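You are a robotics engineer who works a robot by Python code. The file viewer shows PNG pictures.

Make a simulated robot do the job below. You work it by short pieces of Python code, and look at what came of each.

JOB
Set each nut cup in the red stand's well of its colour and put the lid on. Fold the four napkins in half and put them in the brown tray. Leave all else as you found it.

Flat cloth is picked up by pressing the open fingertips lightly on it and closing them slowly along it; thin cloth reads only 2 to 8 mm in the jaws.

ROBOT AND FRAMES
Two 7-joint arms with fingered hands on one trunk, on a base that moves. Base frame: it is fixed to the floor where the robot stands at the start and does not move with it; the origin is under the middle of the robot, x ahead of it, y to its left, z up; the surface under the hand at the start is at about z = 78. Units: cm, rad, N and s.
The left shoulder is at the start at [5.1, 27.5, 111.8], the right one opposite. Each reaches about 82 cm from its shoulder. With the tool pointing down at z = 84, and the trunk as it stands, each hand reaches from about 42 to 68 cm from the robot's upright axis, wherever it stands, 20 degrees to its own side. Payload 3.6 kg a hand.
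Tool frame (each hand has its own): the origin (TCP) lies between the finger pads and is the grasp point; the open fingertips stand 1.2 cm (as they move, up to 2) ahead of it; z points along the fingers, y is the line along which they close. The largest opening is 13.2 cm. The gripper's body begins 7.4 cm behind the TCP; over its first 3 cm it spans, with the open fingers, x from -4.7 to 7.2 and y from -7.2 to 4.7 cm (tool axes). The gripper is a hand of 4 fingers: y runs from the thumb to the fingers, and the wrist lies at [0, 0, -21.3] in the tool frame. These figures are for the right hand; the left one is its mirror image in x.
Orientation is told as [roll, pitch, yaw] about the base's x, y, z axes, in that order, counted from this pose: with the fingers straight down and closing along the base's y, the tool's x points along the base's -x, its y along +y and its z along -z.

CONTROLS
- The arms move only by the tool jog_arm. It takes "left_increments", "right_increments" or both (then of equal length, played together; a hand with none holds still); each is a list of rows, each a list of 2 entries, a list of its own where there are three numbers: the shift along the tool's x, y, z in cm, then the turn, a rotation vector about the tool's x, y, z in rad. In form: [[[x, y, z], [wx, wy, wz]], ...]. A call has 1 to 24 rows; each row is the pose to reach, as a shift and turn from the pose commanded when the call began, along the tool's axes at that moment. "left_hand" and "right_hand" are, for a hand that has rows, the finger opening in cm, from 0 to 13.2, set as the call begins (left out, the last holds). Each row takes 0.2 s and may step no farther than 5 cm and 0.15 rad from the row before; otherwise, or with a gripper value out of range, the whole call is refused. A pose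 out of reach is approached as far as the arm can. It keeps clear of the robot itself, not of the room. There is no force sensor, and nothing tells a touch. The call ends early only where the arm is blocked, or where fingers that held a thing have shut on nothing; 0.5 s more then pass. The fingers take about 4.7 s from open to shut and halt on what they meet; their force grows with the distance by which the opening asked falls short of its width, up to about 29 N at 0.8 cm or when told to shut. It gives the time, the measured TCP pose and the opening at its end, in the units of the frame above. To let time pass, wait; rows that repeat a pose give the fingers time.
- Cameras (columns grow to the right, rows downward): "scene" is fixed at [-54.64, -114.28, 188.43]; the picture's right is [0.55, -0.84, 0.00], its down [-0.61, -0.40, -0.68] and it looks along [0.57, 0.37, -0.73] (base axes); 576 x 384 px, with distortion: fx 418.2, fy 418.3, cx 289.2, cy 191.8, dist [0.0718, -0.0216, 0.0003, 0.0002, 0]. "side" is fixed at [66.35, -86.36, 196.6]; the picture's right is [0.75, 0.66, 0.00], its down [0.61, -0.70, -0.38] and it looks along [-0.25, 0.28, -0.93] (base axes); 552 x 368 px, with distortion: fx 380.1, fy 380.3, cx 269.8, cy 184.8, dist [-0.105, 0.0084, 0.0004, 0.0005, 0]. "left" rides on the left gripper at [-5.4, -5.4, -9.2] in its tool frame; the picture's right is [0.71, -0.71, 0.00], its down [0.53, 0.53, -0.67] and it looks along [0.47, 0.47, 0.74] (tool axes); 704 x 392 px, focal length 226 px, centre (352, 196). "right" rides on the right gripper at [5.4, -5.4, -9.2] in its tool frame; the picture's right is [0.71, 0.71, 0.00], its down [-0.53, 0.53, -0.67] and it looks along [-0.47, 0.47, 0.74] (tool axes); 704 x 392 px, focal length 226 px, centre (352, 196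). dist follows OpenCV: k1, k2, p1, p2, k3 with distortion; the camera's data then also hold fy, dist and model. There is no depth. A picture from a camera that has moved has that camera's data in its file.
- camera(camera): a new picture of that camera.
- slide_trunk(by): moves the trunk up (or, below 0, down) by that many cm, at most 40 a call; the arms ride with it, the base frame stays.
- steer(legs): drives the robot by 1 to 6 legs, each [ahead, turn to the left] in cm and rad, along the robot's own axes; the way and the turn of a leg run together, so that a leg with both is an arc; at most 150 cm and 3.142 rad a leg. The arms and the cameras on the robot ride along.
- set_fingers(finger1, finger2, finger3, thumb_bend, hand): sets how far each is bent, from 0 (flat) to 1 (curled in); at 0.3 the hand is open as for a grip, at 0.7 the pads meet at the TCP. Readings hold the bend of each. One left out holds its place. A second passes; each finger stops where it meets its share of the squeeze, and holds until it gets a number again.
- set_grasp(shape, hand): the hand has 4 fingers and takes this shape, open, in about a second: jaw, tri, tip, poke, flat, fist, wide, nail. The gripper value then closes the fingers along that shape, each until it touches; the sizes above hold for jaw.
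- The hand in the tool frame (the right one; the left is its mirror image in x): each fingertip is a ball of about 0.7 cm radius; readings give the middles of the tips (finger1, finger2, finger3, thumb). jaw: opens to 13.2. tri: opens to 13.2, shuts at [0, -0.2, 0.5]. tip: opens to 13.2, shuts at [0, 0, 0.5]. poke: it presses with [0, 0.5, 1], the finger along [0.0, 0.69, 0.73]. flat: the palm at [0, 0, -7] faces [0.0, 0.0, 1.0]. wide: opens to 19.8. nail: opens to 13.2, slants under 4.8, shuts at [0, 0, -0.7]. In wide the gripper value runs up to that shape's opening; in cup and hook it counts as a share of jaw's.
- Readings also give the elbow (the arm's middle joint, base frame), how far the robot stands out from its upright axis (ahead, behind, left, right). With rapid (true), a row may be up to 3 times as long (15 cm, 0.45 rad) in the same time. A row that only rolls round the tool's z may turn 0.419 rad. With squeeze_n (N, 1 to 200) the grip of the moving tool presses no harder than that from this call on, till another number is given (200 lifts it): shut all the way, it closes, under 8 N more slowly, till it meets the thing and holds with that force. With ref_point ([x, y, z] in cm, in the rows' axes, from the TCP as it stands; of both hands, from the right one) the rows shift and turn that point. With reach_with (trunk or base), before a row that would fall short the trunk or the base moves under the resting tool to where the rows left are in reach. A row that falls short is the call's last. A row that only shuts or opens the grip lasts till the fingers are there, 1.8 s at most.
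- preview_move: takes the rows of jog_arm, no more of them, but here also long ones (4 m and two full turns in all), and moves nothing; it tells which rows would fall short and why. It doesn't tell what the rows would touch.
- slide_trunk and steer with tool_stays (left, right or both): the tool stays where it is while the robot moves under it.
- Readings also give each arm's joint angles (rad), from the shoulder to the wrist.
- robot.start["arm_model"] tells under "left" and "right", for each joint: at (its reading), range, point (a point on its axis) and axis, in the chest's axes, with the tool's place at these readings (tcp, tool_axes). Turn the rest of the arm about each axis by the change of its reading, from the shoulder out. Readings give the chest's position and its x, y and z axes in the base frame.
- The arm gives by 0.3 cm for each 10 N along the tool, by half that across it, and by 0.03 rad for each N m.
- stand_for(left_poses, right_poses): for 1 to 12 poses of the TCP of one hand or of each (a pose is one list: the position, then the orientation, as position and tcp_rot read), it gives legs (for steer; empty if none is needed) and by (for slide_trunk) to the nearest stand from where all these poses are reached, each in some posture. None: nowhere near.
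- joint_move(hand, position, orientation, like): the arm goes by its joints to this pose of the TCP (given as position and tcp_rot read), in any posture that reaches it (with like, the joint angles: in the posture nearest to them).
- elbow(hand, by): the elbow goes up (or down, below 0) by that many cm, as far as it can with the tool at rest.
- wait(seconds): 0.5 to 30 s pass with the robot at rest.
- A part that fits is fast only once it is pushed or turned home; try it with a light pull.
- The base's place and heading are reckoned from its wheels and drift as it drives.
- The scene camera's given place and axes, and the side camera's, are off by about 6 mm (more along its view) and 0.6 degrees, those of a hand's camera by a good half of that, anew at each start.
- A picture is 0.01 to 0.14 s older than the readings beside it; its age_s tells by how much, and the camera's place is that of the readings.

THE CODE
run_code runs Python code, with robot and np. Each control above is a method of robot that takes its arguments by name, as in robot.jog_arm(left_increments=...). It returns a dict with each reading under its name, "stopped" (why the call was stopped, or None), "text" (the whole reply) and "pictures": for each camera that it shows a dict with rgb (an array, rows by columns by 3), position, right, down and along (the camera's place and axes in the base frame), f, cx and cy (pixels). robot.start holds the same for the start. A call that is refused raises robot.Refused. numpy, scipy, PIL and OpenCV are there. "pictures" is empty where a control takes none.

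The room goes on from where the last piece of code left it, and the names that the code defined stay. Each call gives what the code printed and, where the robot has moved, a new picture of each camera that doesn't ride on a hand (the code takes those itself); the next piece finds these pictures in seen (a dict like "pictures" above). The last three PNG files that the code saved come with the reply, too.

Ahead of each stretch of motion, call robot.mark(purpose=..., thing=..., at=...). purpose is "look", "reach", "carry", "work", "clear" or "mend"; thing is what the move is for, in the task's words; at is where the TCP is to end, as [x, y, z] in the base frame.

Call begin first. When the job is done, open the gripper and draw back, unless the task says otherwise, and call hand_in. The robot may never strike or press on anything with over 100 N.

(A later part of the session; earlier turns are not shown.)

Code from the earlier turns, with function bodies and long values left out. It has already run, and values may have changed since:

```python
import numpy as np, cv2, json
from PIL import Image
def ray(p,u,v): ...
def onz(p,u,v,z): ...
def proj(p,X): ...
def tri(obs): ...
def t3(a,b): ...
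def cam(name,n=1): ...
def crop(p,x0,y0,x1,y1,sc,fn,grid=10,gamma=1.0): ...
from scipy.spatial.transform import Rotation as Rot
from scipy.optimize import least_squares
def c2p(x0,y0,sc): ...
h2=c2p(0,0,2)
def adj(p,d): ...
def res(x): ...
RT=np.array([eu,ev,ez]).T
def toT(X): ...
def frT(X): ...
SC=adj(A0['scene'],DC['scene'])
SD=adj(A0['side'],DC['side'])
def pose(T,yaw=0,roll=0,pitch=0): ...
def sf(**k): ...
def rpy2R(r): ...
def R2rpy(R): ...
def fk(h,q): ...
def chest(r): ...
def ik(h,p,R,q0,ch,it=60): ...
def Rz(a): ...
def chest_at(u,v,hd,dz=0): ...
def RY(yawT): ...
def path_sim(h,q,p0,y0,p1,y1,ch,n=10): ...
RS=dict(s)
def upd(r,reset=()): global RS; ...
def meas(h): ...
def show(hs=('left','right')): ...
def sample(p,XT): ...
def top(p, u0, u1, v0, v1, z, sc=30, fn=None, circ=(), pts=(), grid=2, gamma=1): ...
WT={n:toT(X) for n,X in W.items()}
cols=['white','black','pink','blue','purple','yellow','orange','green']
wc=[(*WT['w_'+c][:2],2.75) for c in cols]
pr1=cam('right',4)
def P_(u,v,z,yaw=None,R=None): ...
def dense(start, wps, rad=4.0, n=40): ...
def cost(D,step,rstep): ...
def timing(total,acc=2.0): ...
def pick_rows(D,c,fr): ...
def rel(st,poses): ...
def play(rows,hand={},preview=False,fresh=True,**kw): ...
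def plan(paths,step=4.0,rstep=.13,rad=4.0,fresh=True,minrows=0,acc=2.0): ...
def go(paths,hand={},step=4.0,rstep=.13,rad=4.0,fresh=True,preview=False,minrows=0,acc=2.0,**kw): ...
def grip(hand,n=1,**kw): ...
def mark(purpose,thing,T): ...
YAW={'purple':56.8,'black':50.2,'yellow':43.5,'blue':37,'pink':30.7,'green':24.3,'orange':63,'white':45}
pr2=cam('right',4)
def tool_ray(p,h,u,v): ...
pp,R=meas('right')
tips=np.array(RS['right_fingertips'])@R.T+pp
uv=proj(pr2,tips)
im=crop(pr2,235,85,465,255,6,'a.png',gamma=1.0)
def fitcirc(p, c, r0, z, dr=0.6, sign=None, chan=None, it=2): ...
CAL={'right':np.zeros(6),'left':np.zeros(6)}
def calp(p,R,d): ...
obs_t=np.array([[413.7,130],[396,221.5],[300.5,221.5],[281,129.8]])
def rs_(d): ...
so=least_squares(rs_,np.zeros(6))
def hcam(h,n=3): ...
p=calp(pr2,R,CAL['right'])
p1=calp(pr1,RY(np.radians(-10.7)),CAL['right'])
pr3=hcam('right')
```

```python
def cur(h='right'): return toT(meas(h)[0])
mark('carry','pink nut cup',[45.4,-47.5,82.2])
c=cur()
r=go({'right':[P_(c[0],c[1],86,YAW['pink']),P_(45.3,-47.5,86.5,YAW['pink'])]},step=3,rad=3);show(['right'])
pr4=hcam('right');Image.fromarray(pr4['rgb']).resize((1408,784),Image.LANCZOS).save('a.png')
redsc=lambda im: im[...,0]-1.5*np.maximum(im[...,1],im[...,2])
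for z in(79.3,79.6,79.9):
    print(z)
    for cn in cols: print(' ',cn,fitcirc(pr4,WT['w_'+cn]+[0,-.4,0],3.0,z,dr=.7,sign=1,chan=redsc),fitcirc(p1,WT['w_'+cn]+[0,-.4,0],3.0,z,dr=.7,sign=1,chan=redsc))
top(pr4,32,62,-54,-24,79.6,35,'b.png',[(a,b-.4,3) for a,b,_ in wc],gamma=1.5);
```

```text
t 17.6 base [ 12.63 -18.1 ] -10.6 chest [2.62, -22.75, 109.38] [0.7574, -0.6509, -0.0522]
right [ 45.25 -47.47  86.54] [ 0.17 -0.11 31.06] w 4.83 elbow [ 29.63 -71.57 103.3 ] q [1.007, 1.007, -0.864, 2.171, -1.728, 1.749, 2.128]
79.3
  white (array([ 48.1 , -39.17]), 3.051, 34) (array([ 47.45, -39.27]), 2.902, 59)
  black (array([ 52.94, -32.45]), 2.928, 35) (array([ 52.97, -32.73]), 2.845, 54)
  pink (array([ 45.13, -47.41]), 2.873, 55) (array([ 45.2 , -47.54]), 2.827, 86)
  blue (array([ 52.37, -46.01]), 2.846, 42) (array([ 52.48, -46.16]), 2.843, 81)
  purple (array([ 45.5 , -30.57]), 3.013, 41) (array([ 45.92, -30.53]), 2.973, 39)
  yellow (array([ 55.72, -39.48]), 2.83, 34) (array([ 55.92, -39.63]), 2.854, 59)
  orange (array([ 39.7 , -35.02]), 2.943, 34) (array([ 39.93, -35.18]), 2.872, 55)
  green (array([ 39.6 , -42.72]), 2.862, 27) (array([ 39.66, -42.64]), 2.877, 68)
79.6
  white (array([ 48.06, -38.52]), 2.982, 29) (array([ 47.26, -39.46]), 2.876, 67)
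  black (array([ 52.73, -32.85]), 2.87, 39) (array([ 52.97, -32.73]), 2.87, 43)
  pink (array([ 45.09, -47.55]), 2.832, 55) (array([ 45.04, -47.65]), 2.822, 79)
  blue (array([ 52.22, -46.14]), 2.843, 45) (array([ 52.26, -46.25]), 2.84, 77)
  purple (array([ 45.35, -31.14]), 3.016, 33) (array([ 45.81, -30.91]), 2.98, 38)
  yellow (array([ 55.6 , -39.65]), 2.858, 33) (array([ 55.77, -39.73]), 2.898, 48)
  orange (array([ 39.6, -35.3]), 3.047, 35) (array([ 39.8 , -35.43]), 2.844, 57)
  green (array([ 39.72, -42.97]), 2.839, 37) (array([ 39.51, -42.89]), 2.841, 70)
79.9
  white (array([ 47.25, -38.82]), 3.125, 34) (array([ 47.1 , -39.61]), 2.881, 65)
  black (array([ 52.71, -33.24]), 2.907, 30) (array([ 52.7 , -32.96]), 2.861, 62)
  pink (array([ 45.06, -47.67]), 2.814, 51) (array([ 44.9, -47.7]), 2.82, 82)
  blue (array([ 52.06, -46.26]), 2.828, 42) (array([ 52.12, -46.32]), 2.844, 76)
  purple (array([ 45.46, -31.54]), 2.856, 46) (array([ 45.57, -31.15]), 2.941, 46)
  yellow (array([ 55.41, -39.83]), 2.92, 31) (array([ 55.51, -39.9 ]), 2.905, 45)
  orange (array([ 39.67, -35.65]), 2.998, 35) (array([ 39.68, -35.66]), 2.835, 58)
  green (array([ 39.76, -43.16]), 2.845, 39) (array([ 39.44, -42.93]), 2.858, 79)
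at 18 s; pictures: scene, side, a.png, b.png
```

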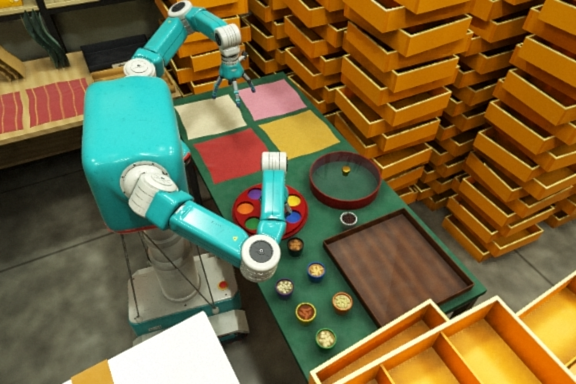

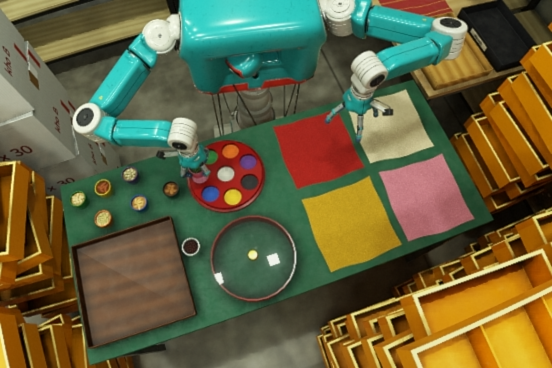

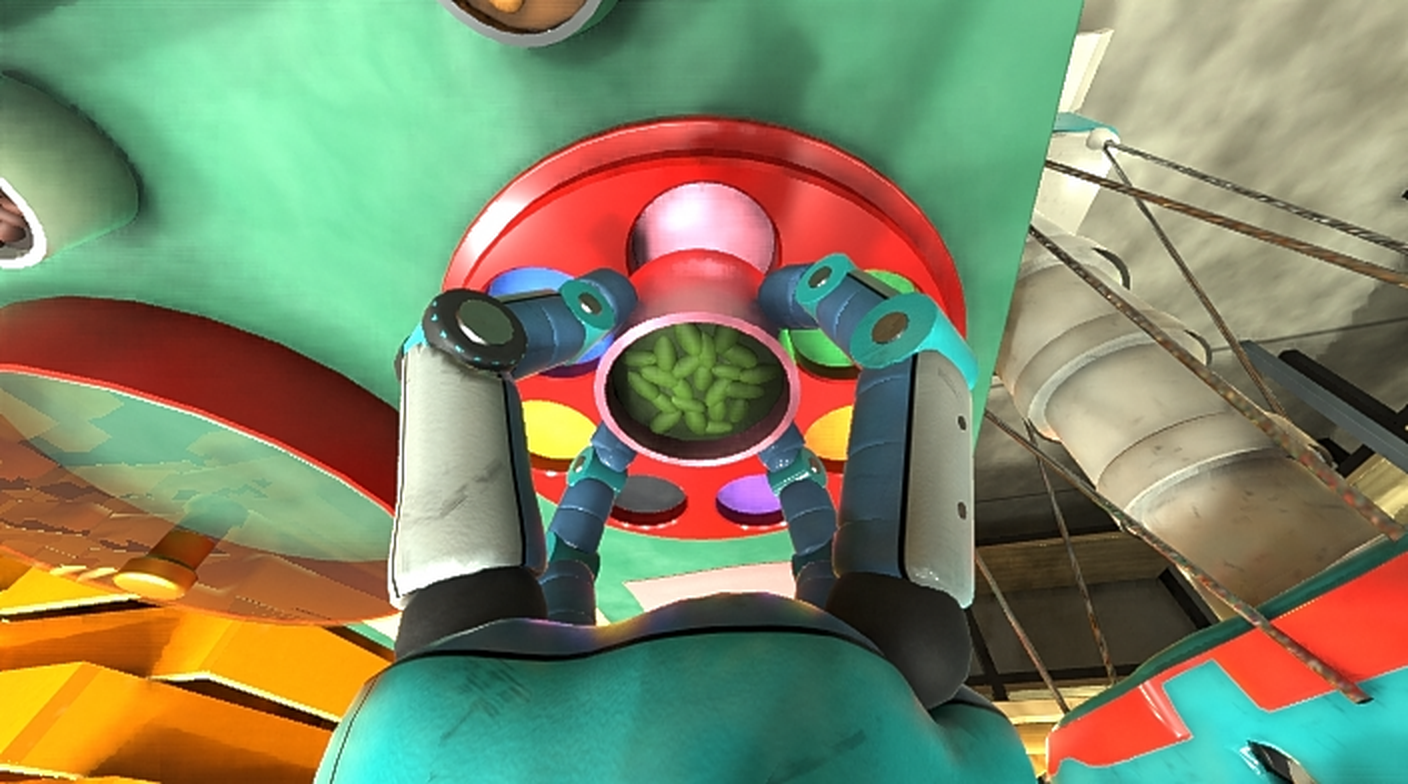

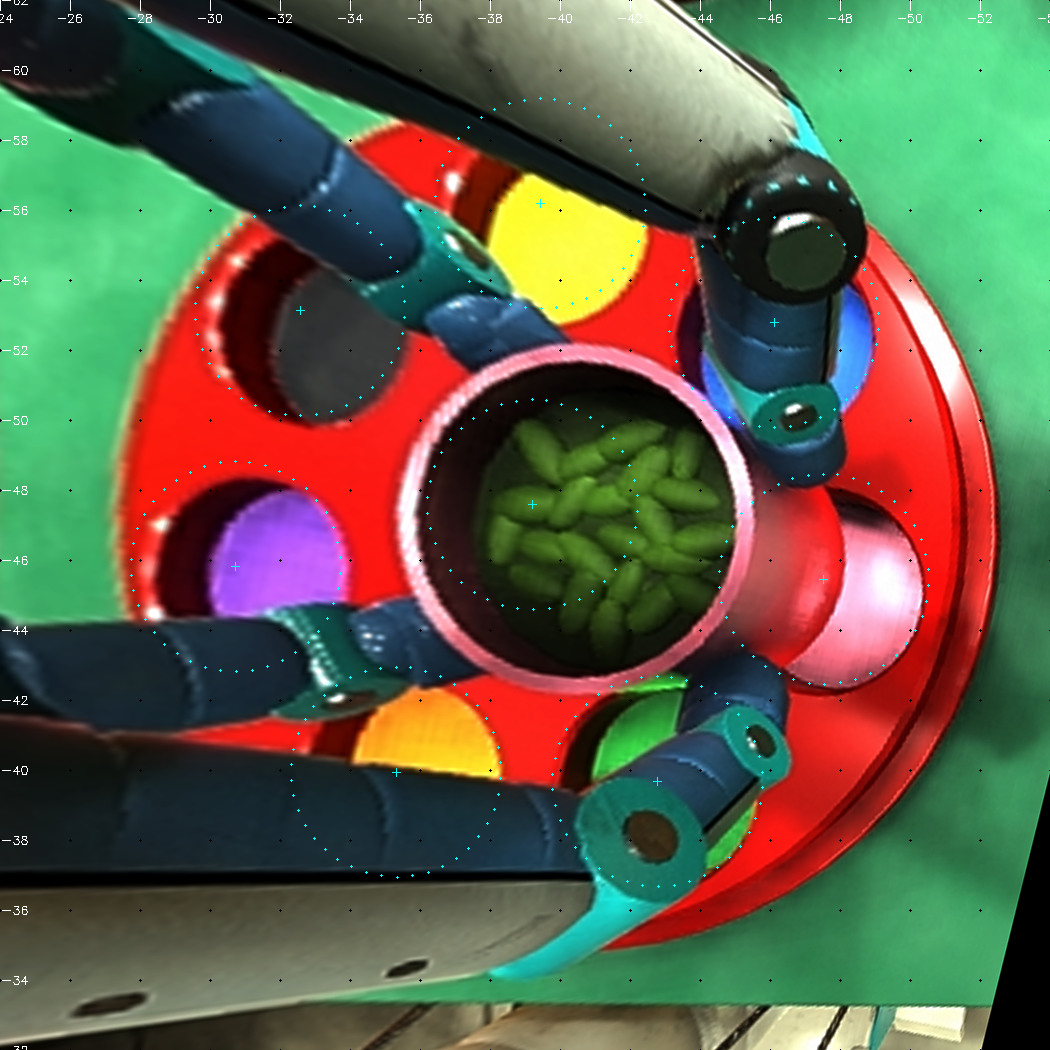

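```python
WELL={'pink':(45.09,-47.57),'blue':(52.27,-46.2),'yellow':(55.75,-39.68),'black':(52.85,-32.75),'purple':(45.7,-30.85),'orange':(39.8,-35.35),'green':(39.55,-42.85),'white':(47.28,-39.35)}
r=go({'right':[P_(*WELL['pink'],82.05,YAW['pink'])]},step=1.5);show(['right']);print(RS['right_fingertips'])
pa=hcam('right')
print('held',fitcirc(pa,cur(),2.68,cur()[2]+.75,dr=.25))
mark('clear','pink nut cup',[*WELL['pink'],86])
r=grip({'right':7.0});show(['right'])
pb=hcam('right')
print('free',fitcirc(pb,cur(),2.68,cur()[2]+.75,dr=.25))
Image.fromarray(np.hstack([cv2.resize(p['rgb'][80:290,230:470],None,fx=3,fy=3,interpolation=cv2.INTER_CUBIC) for p in(pa,pb)])).save('a.png')
```

```text
t 18.8 base [ 12.63 -18.1 ] -10.6 chest [2.62, -22.75, 109.38] [0.7574, -0.6509, -0.0522]
right [ 45.09 -47.53  81.99] [ 0.29 -0.11 30.66] w 4.83 elbow [ 28.72 -71.39 100.99] q [0.927, 0.986, -0.923, 2.149, -1.843, 1.682, 2.103]
[[3.2, -0.02, 0.51], [0.04, 3.16, 0.42], [-2.99, 0.07, 0.53], [0.01, -3.04, 0.46]]
held (array([ 45.11, -47.45]), 2.664, 79)
t 20.0 base [ 12.63 -18.1 ] -10.6 chest [2.61, -22.74, 109.38] [0.7574, -0.6509, -0.0521]
right [ 45.08 -47.56  82.09] [ 0.23 -0.11 30.66] w 6.9 elbow [ 28.72 -71.39 100.99] q [0.927, 0.986, -0.922, 2.15, -1.841, 1.682, 2.103]
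free (array([ 45.17, -47.66]), 2.537, 34)
at 20 s; pictures: scene, side, a.png
```

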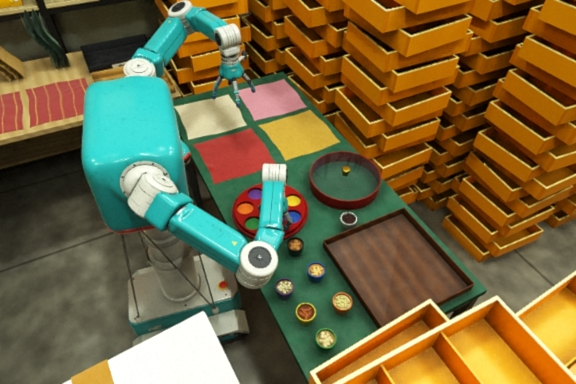

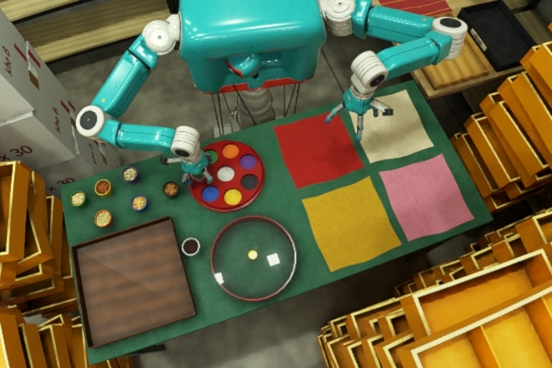

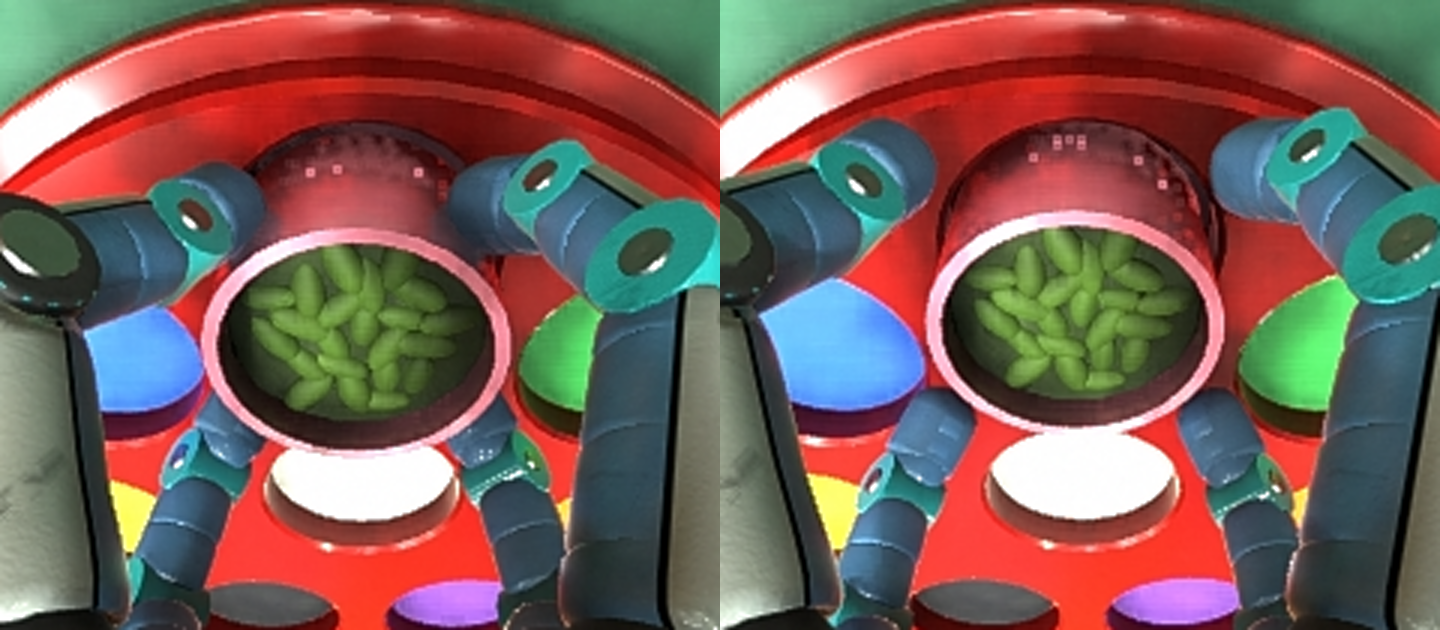

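```python
CUP={c:WT['c_'+c][:2]+[-.35,-.2] for c in cols}
ZG,ZP,ZH=80.6,81.62,86.6
def hover_cup(col,yaw=None,zt=86.6,hand={}):
    yaw=YAW[col] if yaw is None else yaw
    c=cur();y0=np.degrees(R2rpy(RT.T@meas('right')[1])[2])
    mark('reach',col+' nut cup',[*CUP[col],ZG])
    go({'right':[P_(c[0],c[1],zt,y0),P_(*CUP[col],ZH,yaw)]},step=4,rad=3,hand=hand);show(['right'])
    return look_cup(col)
def look_cup(col,fn='a.png'):
    p=hcam('right');c,rr,n=fitcirc(p,CUP[col],2.68,81.3,dr=.55);print(col,'guess',CUP[col],'fit',c,rr,n)
    im=top(p,c[0]-7,c[0]+7,c[1]-7,c[1]+7,81.3,42,None,[(*c,2.68)],grid=1,gamma=1.3)
    Image.fromarray(np.hstack([im,cv2.resize(p['rgb'],(1056,588),interpolation=cv2.INTER_CUBIC)[:im.shape[0]]])).save(fn)
    return c
c=hover_cup('black')
```

```text
t 21.6 base [ 12.63 -18.1 ] -10.6 chest [2.61, -22.75, 109.38] [0.7574, -0.6508, -0.052]
right [ 47.37 -57.91  86.6 ] [ 0.11  0.29 50.08] w 6.94 elbow [ 24.28 -75.12 106.  ] q [0.925, 1.222, -0.799, 2.004, -1.681, 1.662, 1.438]
black guess [ 47.36 -57.82] fit [ 47.19 -57.88] 2.634 67
at 22 s; pictures: scene, side, a.png
```

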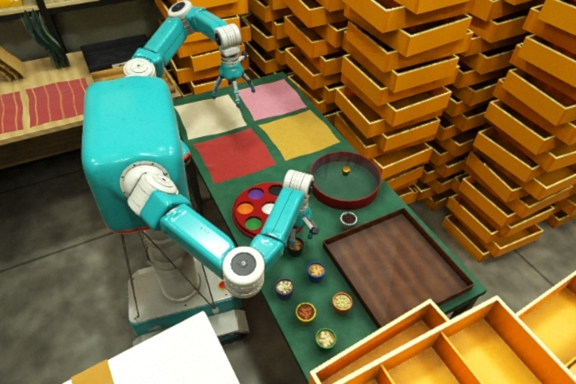

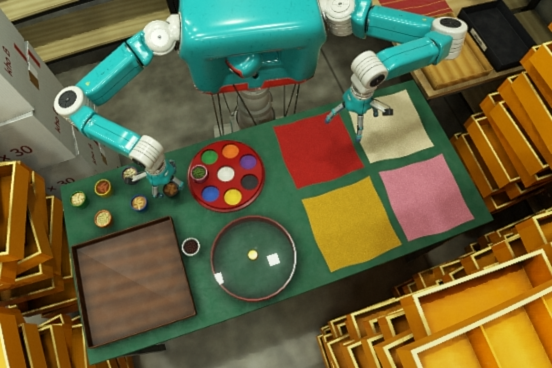

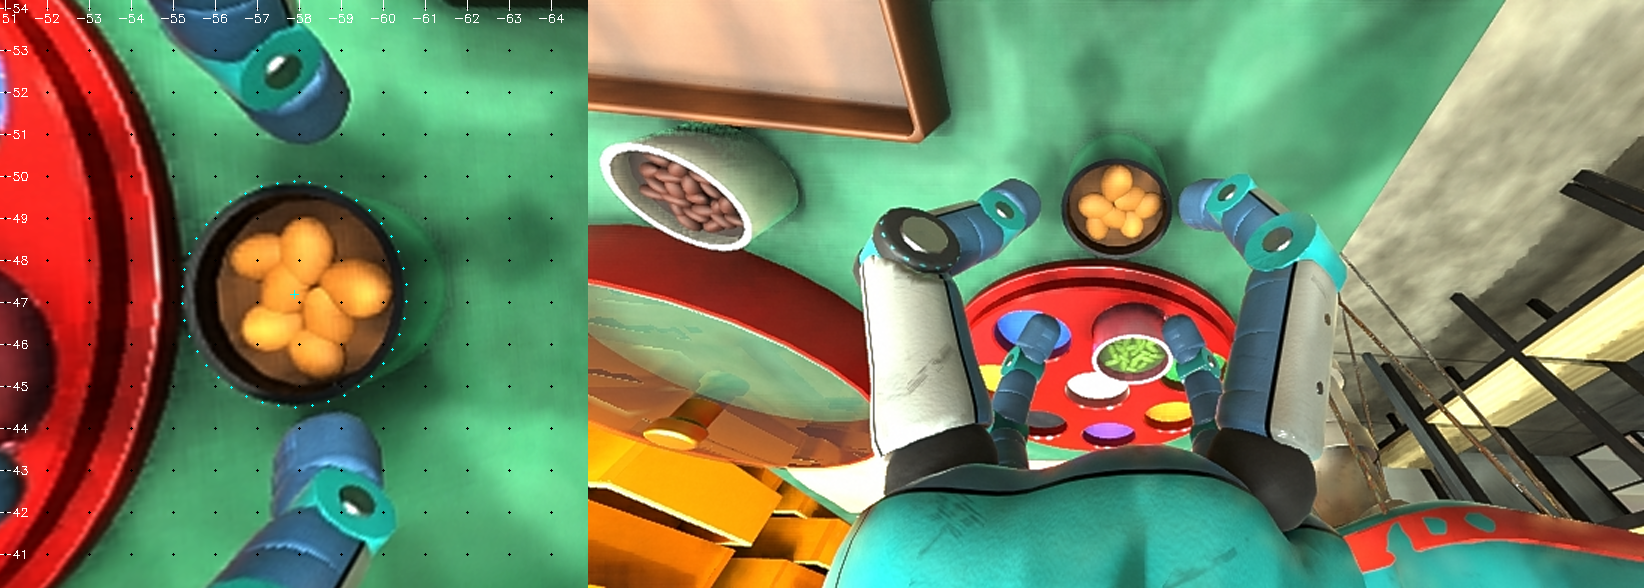

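```python
def take_carry(col,c,yaw=None,zg=None):
    yaw=YAW[col] if yaw is None else yaw;zg=ZG if zg is None else zg
    go({'right':[P_(c[0],c[1],zg,yaw)]},step=2.5)
    grip({'right':0},squeeze_n=8);t=np.array(RS['right_fingertips']);print('width',RS['right_width'],'tips',t.tolist())
    if not 4.4<RS['right_width']<5.4: print('odd grip');return None
    mark('carry',col+' nut cup',[*WELL[col],ZP+zg-ZG])
    go({'right':[P_(c[0],c[1],87.8+zg-ZG,yaw),P_(*WELL[col],87+zg-ZG,YAW[col])]},step=3.6,rad=3);show(['right'])
    return look_well(col,zg)
def look_well(col,zg=None,fn='a.png'):
    zg=ZG if zg is None else zg
    p=hcam('right');k=cur();hc,hr,hn=fitcirc(p,k,2.67,k[2]+81.3-zg,dr=.3);off=hc-k[:2];print('held off',off,hr,hn)
    c,rr,n=fitcirc(p,WELL[col],2.84,79.55,dr=.45,sign=1,chan=redsc);print(col,'well guess',WELL[col],'fit',c,rr,n)
    im=top(p,c[0]-7,c[0]+7,c[1]-7,c[1]+7,79.55,42,None,[(*WELL[col],2.84)],pts=[c],grid=1,gamma=1.2)
    Image.fromarray(np.hstack([im,cv2.resize(p['rgb'],(1056,588),interpolation=cv2.INTER_CUBIC)[:im.shape[0]]])).save(fn)
    return c,off
res_=take_carry('black',(47.2,-57.85))
```

```text
width 4.76 tips [[3.22, 0.02, 0.54], [0.04, 3.23, 0.62], [-2.98, -0.03, 0.47], [-0.06, -3.08, 0.55]]
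t 26.8 base [ 12.63 -18.1 ] -10.6 chest [2.62, -22.74, 109.55] [0.7575, -0.6508, -0.0515]
right [ 52.79 -32.69  86.83] [-0.17  0.11 50.49] w 4.79 elbow [ 40.6  -58.77 105.5 ] q [1.34, 0.559, -1.121, 1.763, -1.74, 1.688, 1.93]
held off [-0.07 -0.03] 2.596 69
black well guess (52.85, -32.75) fit [ 52.87 -32.76] 2.883 49
at 27 s; pictures: scene, side, a.png
```

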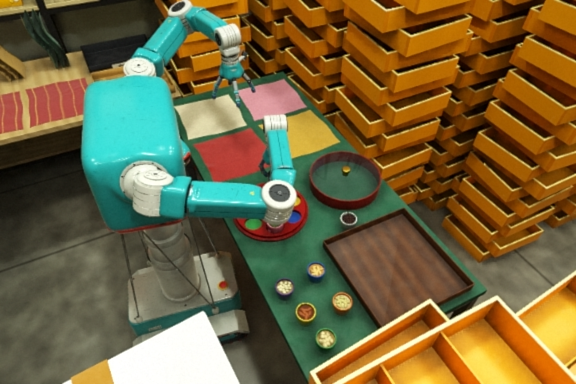

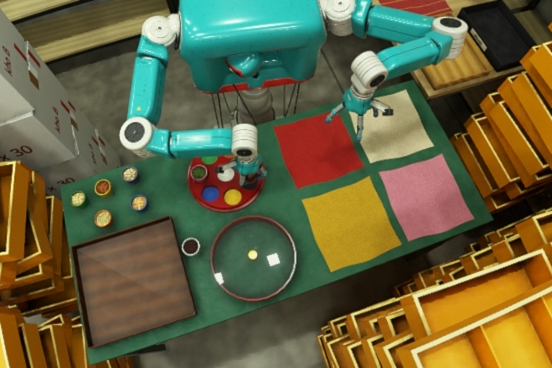

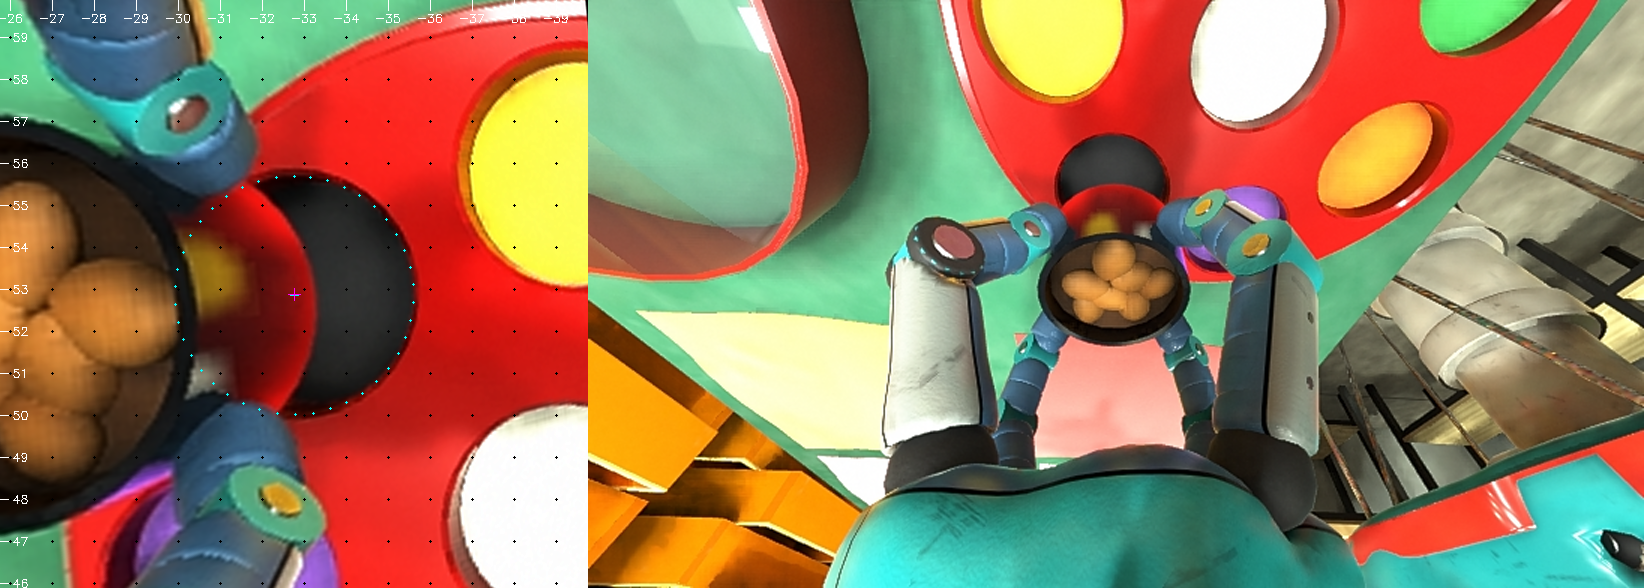

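```python
def put(col,xy,zg=None):
    zg=ZG if zg is None else zg
    go({'right':[P_(xy[0],xy[1],ZP+zg-ZG,YAW[col])]},step=1.8)
    pa=hcam('right',1);k=cur();print('at',k,'held',fitcirc(pa,k,2.67,k[2]+81.3-zg,dr=.25))
    mark('clear',col+' nut cup',[*xy,86.6])
    grip({'right':7.0})
    pb=hcam('right',1);k=cur();print('free',fitcirc(pb,k,2.67,82.35,dr=.25))
    Image.fromarray(np.hstack([cv2.resize(p['rgb'][90:280,240:460],None,fx=2.5,fy=2.5,interpolation=cv2.INTER_CUBIC) for p in(pa,pb)])).save('b.png')
put('black',(52.92,-32.73))
c=hover_cup('purple')
```

```text
at [ 52.9  -32.77  81.67] held (array([ 52.84, -32.78]), 2.599, 70)
free (array([ 52.83, -32.81]), 2.57, 74)
t 32.5 base [ 12.63 -18.1 ] -10.6 chest [2.59, -22.72, 109.55] [0.7576, -0.6507, -0.0512]
right [ 37.56 -69.7   86.53] [ 0.23  0.   56.85] w 6.87 elbow [ 10.97 -77.24 116.5 ] q [0.728, 1.784, -0.887, 2.107, -1.477, 1.262, 0.956]
purple guess [ 37.63 -69.7 ] fit [ 37.22 -69.83] 2.645 63
at 32 s; pictures: scene, side, b.png, a.png
```

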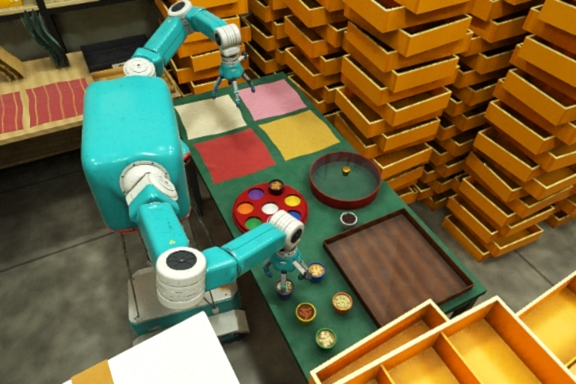

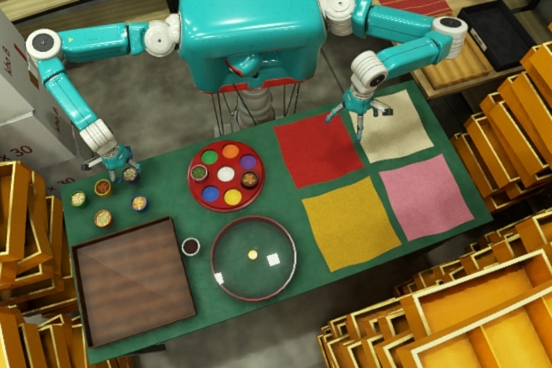

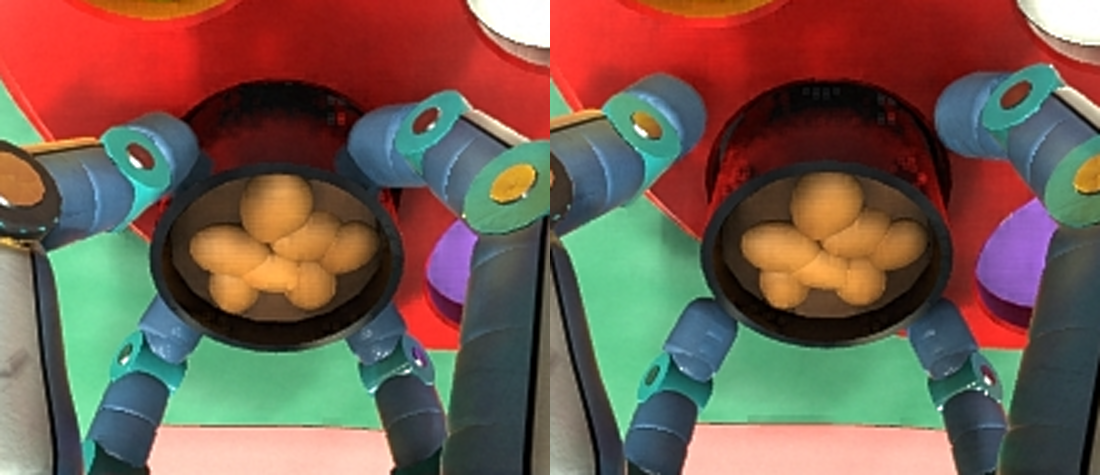

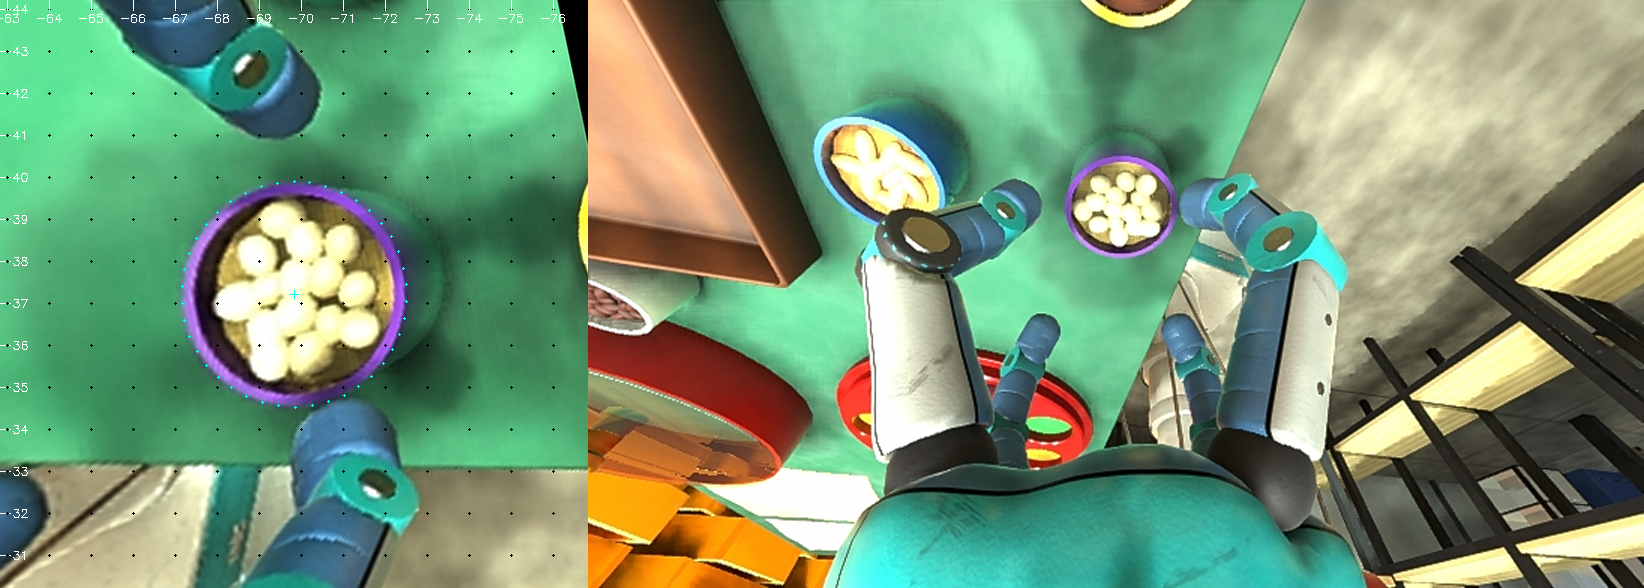

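```python
res_=take_carry('purple',(37.24,-69.8))
for k in('blue','yellow','orange','green'): CUP[k]=WT['c_'+k][:2]+[-.75,-.3]
```

```text
width 4.69 tips [[3.15, 0.02, 0.55], [-0.02, 3.21, 0.51], [-2.99, -0.07, 0.47], [0.0, -3.0, 0.52]]
t 38.8 base [ 12.63 -18.1 ] -10.6 chest [2.64, -22.74, 109.43] [0.7575, -0.6507, -0.0518]
right [ 45.96 -30.85  86.89] [-0.52  0.11 56.56] w 4.69 elbow [ 40.34 -58.94 104.51] q [1.312, 0.553, -1.126, 2.016, -1.742, 1.728, 2.065]
held off [-0.08  0.03] 2.594 81
purple well guess (45.7, -30.85) fit [ 45.61 -30.89] 2.802 53
at 39 s; pictures: scene, side, a.png
```

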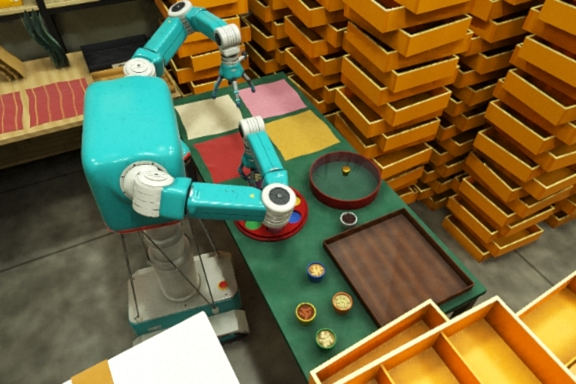

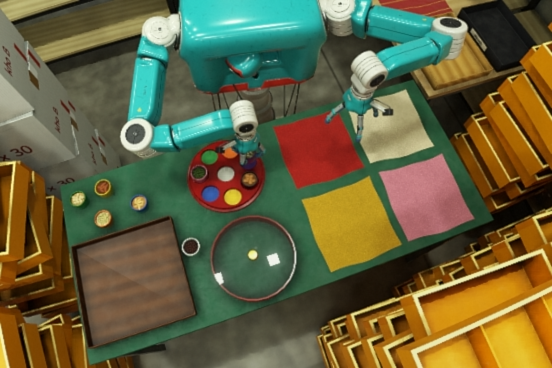

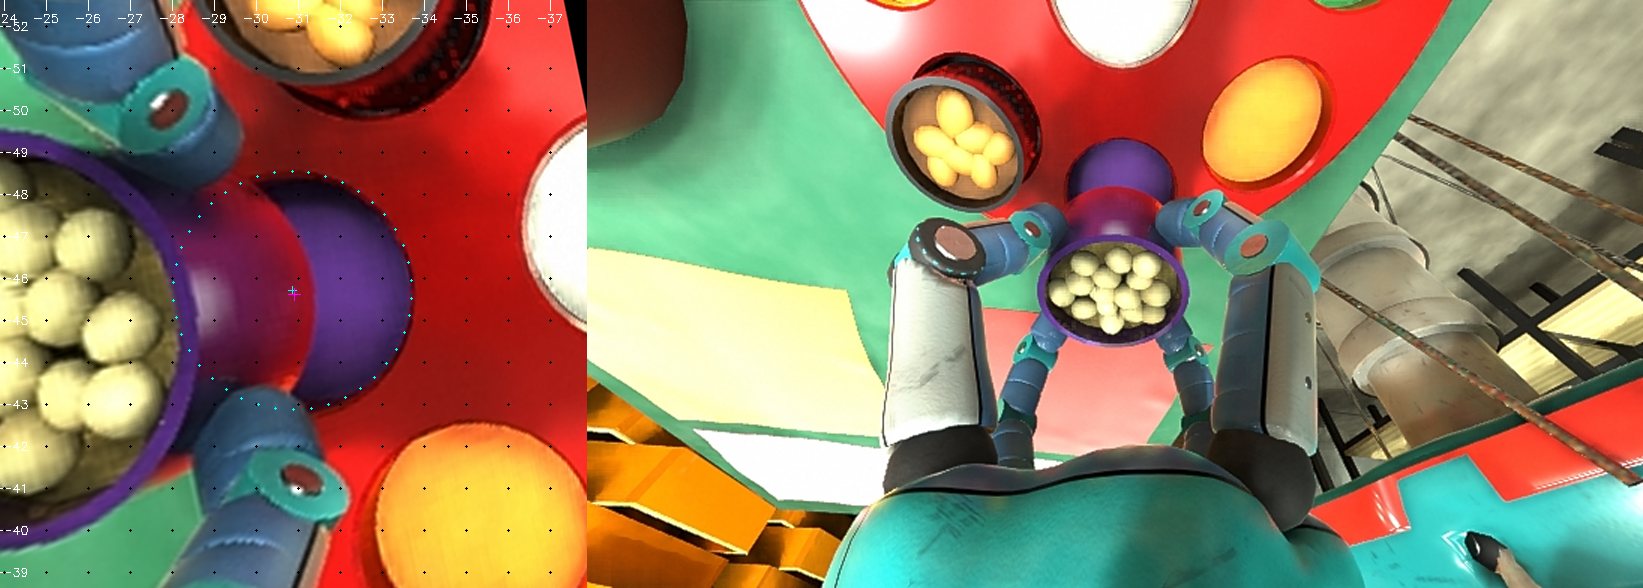

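```python
put('purple',(45.68,-30.9))
c=hover_cup('yellow')
```

```text
at [ 45.67 -30.91  81.67] held (array([ 45.59, -30.86]), 2.609, 80)
free (array([ 45.58, -30.84]), 2.595, 85)
t 45.0 base [ 12.63 -18.1 ] -10.6 chest [2.62, -22.72, 109.46] [0.7575, -0.6508, -0.0515]
right [ 38.94 -79.59  86.51] [ 0.4  0.  43.9] w 6.94 elbow [ 11.14 -77.37 115.69] q [0.696, 1.763, -0.888, 1.749, -1.395, 1.285, 0.824]
yellow guess [ 38.9  -79.52] fit [ 38.78 -79.62] 2.653 74
at 45 s; pictures: scene, side, b.png, a.png
```

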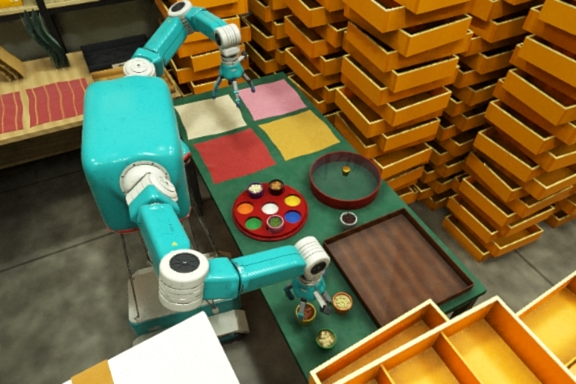

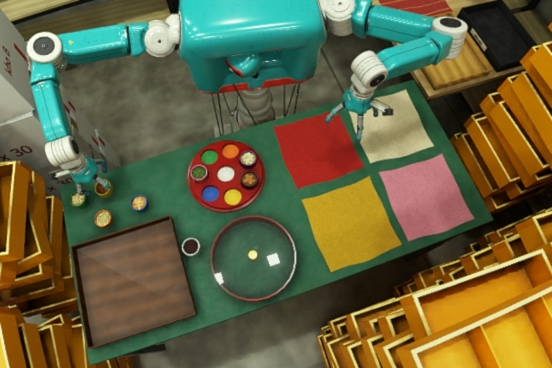

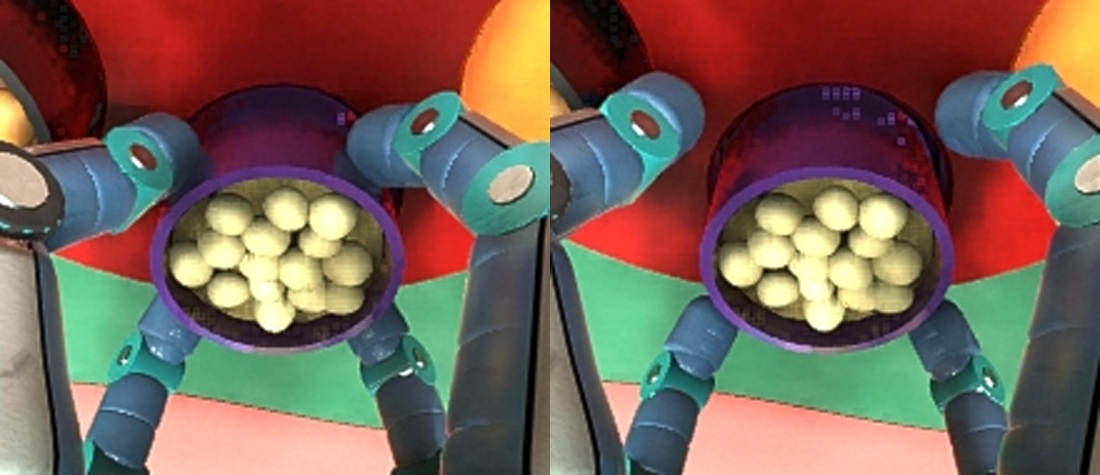

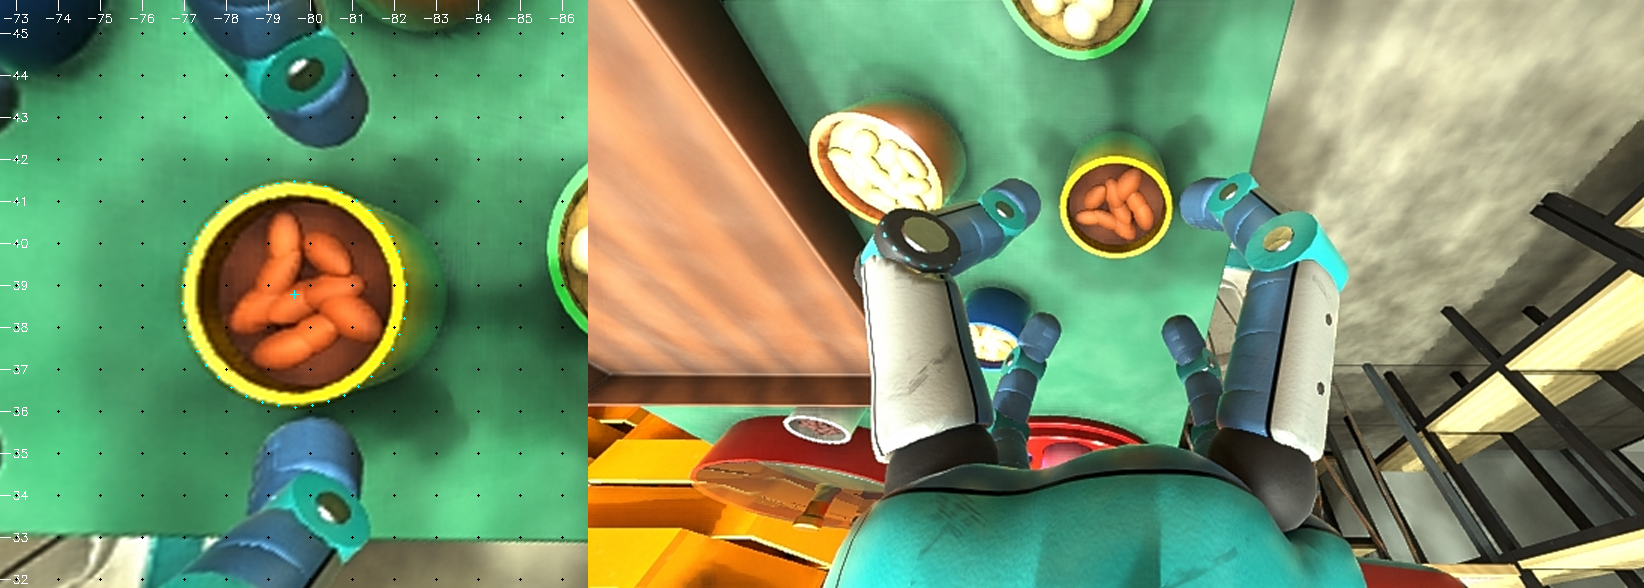

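```python
res_=take_carry('yellow',(38.8,-79.58))
```

```text
width 4.9 tips [[3.19, -0.06, 0.42], [0.03, 3.05, 0.52], [-2.95, -0.05, 0.44], [-0.06, -3.14, 0.49]]
t 51.5 base [ 12.63 -18.1 ] -10.6 chest [2.64, -22.74, 109.42] [0.7575, -0.6508, -0.0519]
right [ 55.74 -39.64  86.85] [-0.34  0.   43.55] w 4.9 elbow [ 38.55 -62.86 105.62] q [1.293, 0.693, -1.072, 1.707, -1.738, 1.682, 1.848]
held off [-0.  0.] 2.61 86
yellow well guess (55.75, -39.68) fit [ 55.94 -39.65] 2.818 55
at 51 s; pictures: scene, side, a.png
```

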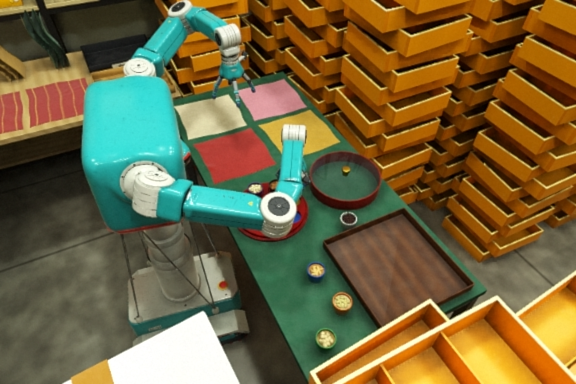

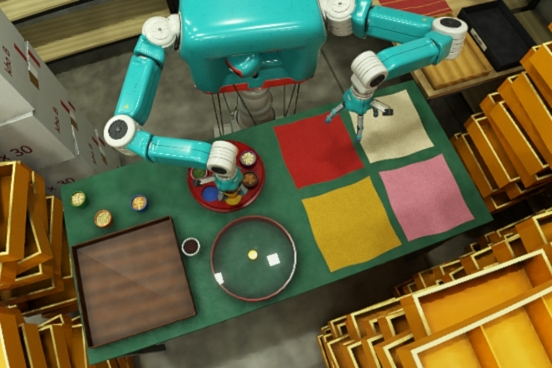

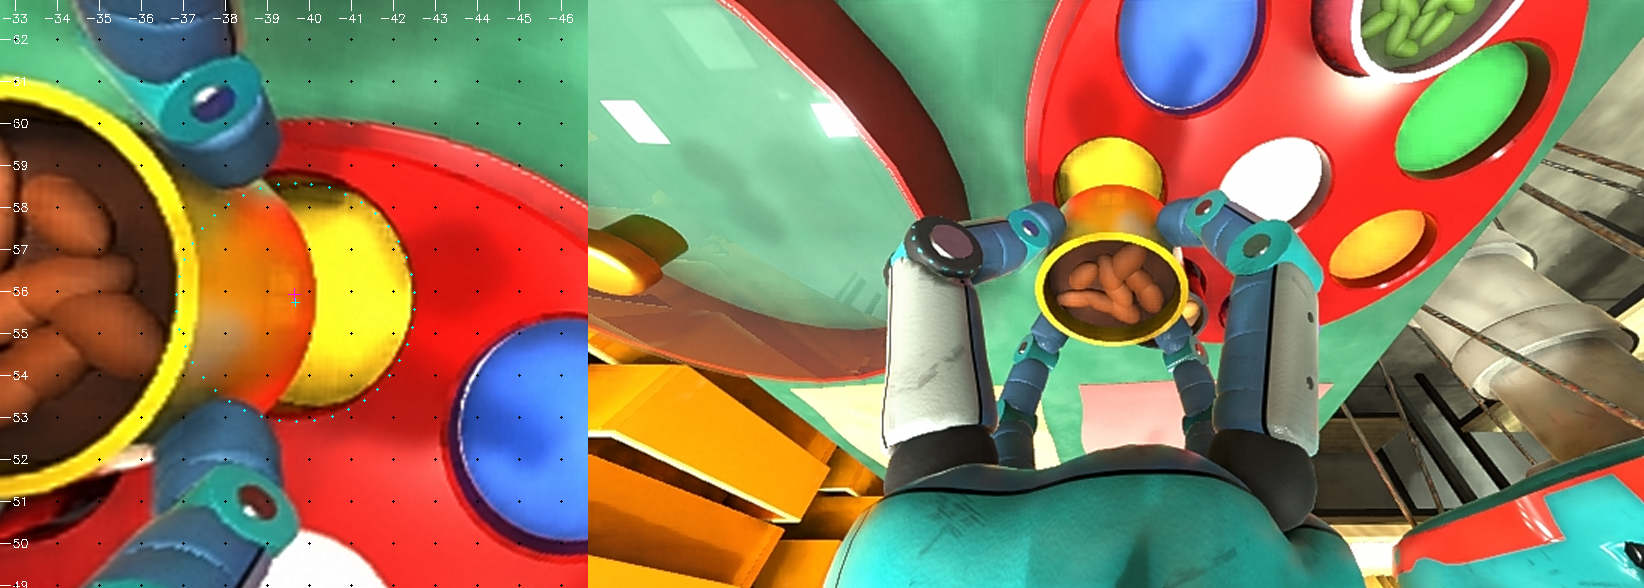

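```python
for a,b in[((309.5,371),(33.5,171)),((429.5,297.5),(40.5,252)),((496.5,295),(8,254)),((429.5,297.5),(41.5,273))]:
    X,e=tri([(SC,*a),(SD,*b)]);print(toT(X),e)
for uv in[(53,196),(41.5,273),(53.5,287),(71.5,276)]: print(uv,[toT(onz(SD,*uv,z)) for z in(60,70,80,90)])
put('yellow',(55.92,-39.65))
c=hover_cup('blue')
```

```text
[ 31.27 -96.75  90.6 ] [0.43, 0.43]
[ 62.39 -95.3   97.64] [1.56, 1.56]
[  66.16 -101.71  108.32] [5.4, 5.4]
[ 65.86 -95.75  94.47] [0.59, 0.59]
(53, 196) [array([  25.53, -106.26,   60.  ]), array([  31.03, -101.51,   70.  ]), array([ 36.53, -96.76,  80.  ]), array([ 42.03, -92.01,  90.  ])]
(41.5, 273) [array([  54.61, -114.75,   60.  ]), array([  57.98, -109.37,   70.  ]), array([  61.35, -104.  ,   80.  ]), array([ 64.72, -98.63,  90.  ])]
(53.5, 287) [array([  61.13, -110.98,   60.  ]), array([  64.02, -105.88,   70.  ]), array([  66.91, -100.78,   80.  ]), array([ 69.8 , -95.68,  90.  ])]
(71.5, 276) [array([  59.26, -103.67,   60.  ]), array([ 62.29, -99.11,  70.  ]), array([ 65.31, -94.54,  80.  ]), array([ 68.34, -89.98,  90.  ])]
at [ 55.89 -39.65  81.67] held (array([ 55.86, -39.66]), 2.606, 90)
free (array([ 55.85, -39.72]), 2.59, 90)
t 57.0 base [ 12.63 -18.1 ] -10.6 chest [2.63, -22.73, 109.42] [0.7575, -0.6508, -0.0517]
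right [ 48.03 -68.88  86.61] [ 0.52  0.11 36.79] w 7.0 elbow [ 20.24 -76.75 109.9 ] q [0.937, 1.414, -0.895, 1.768, -1.578, 1.513, 1.304]
blue guess [ 48.2  -68.92] fit [ 48.14 -69.21] 2.507 65
at 57 s; pictures: scene, side, b.png, a.png
```

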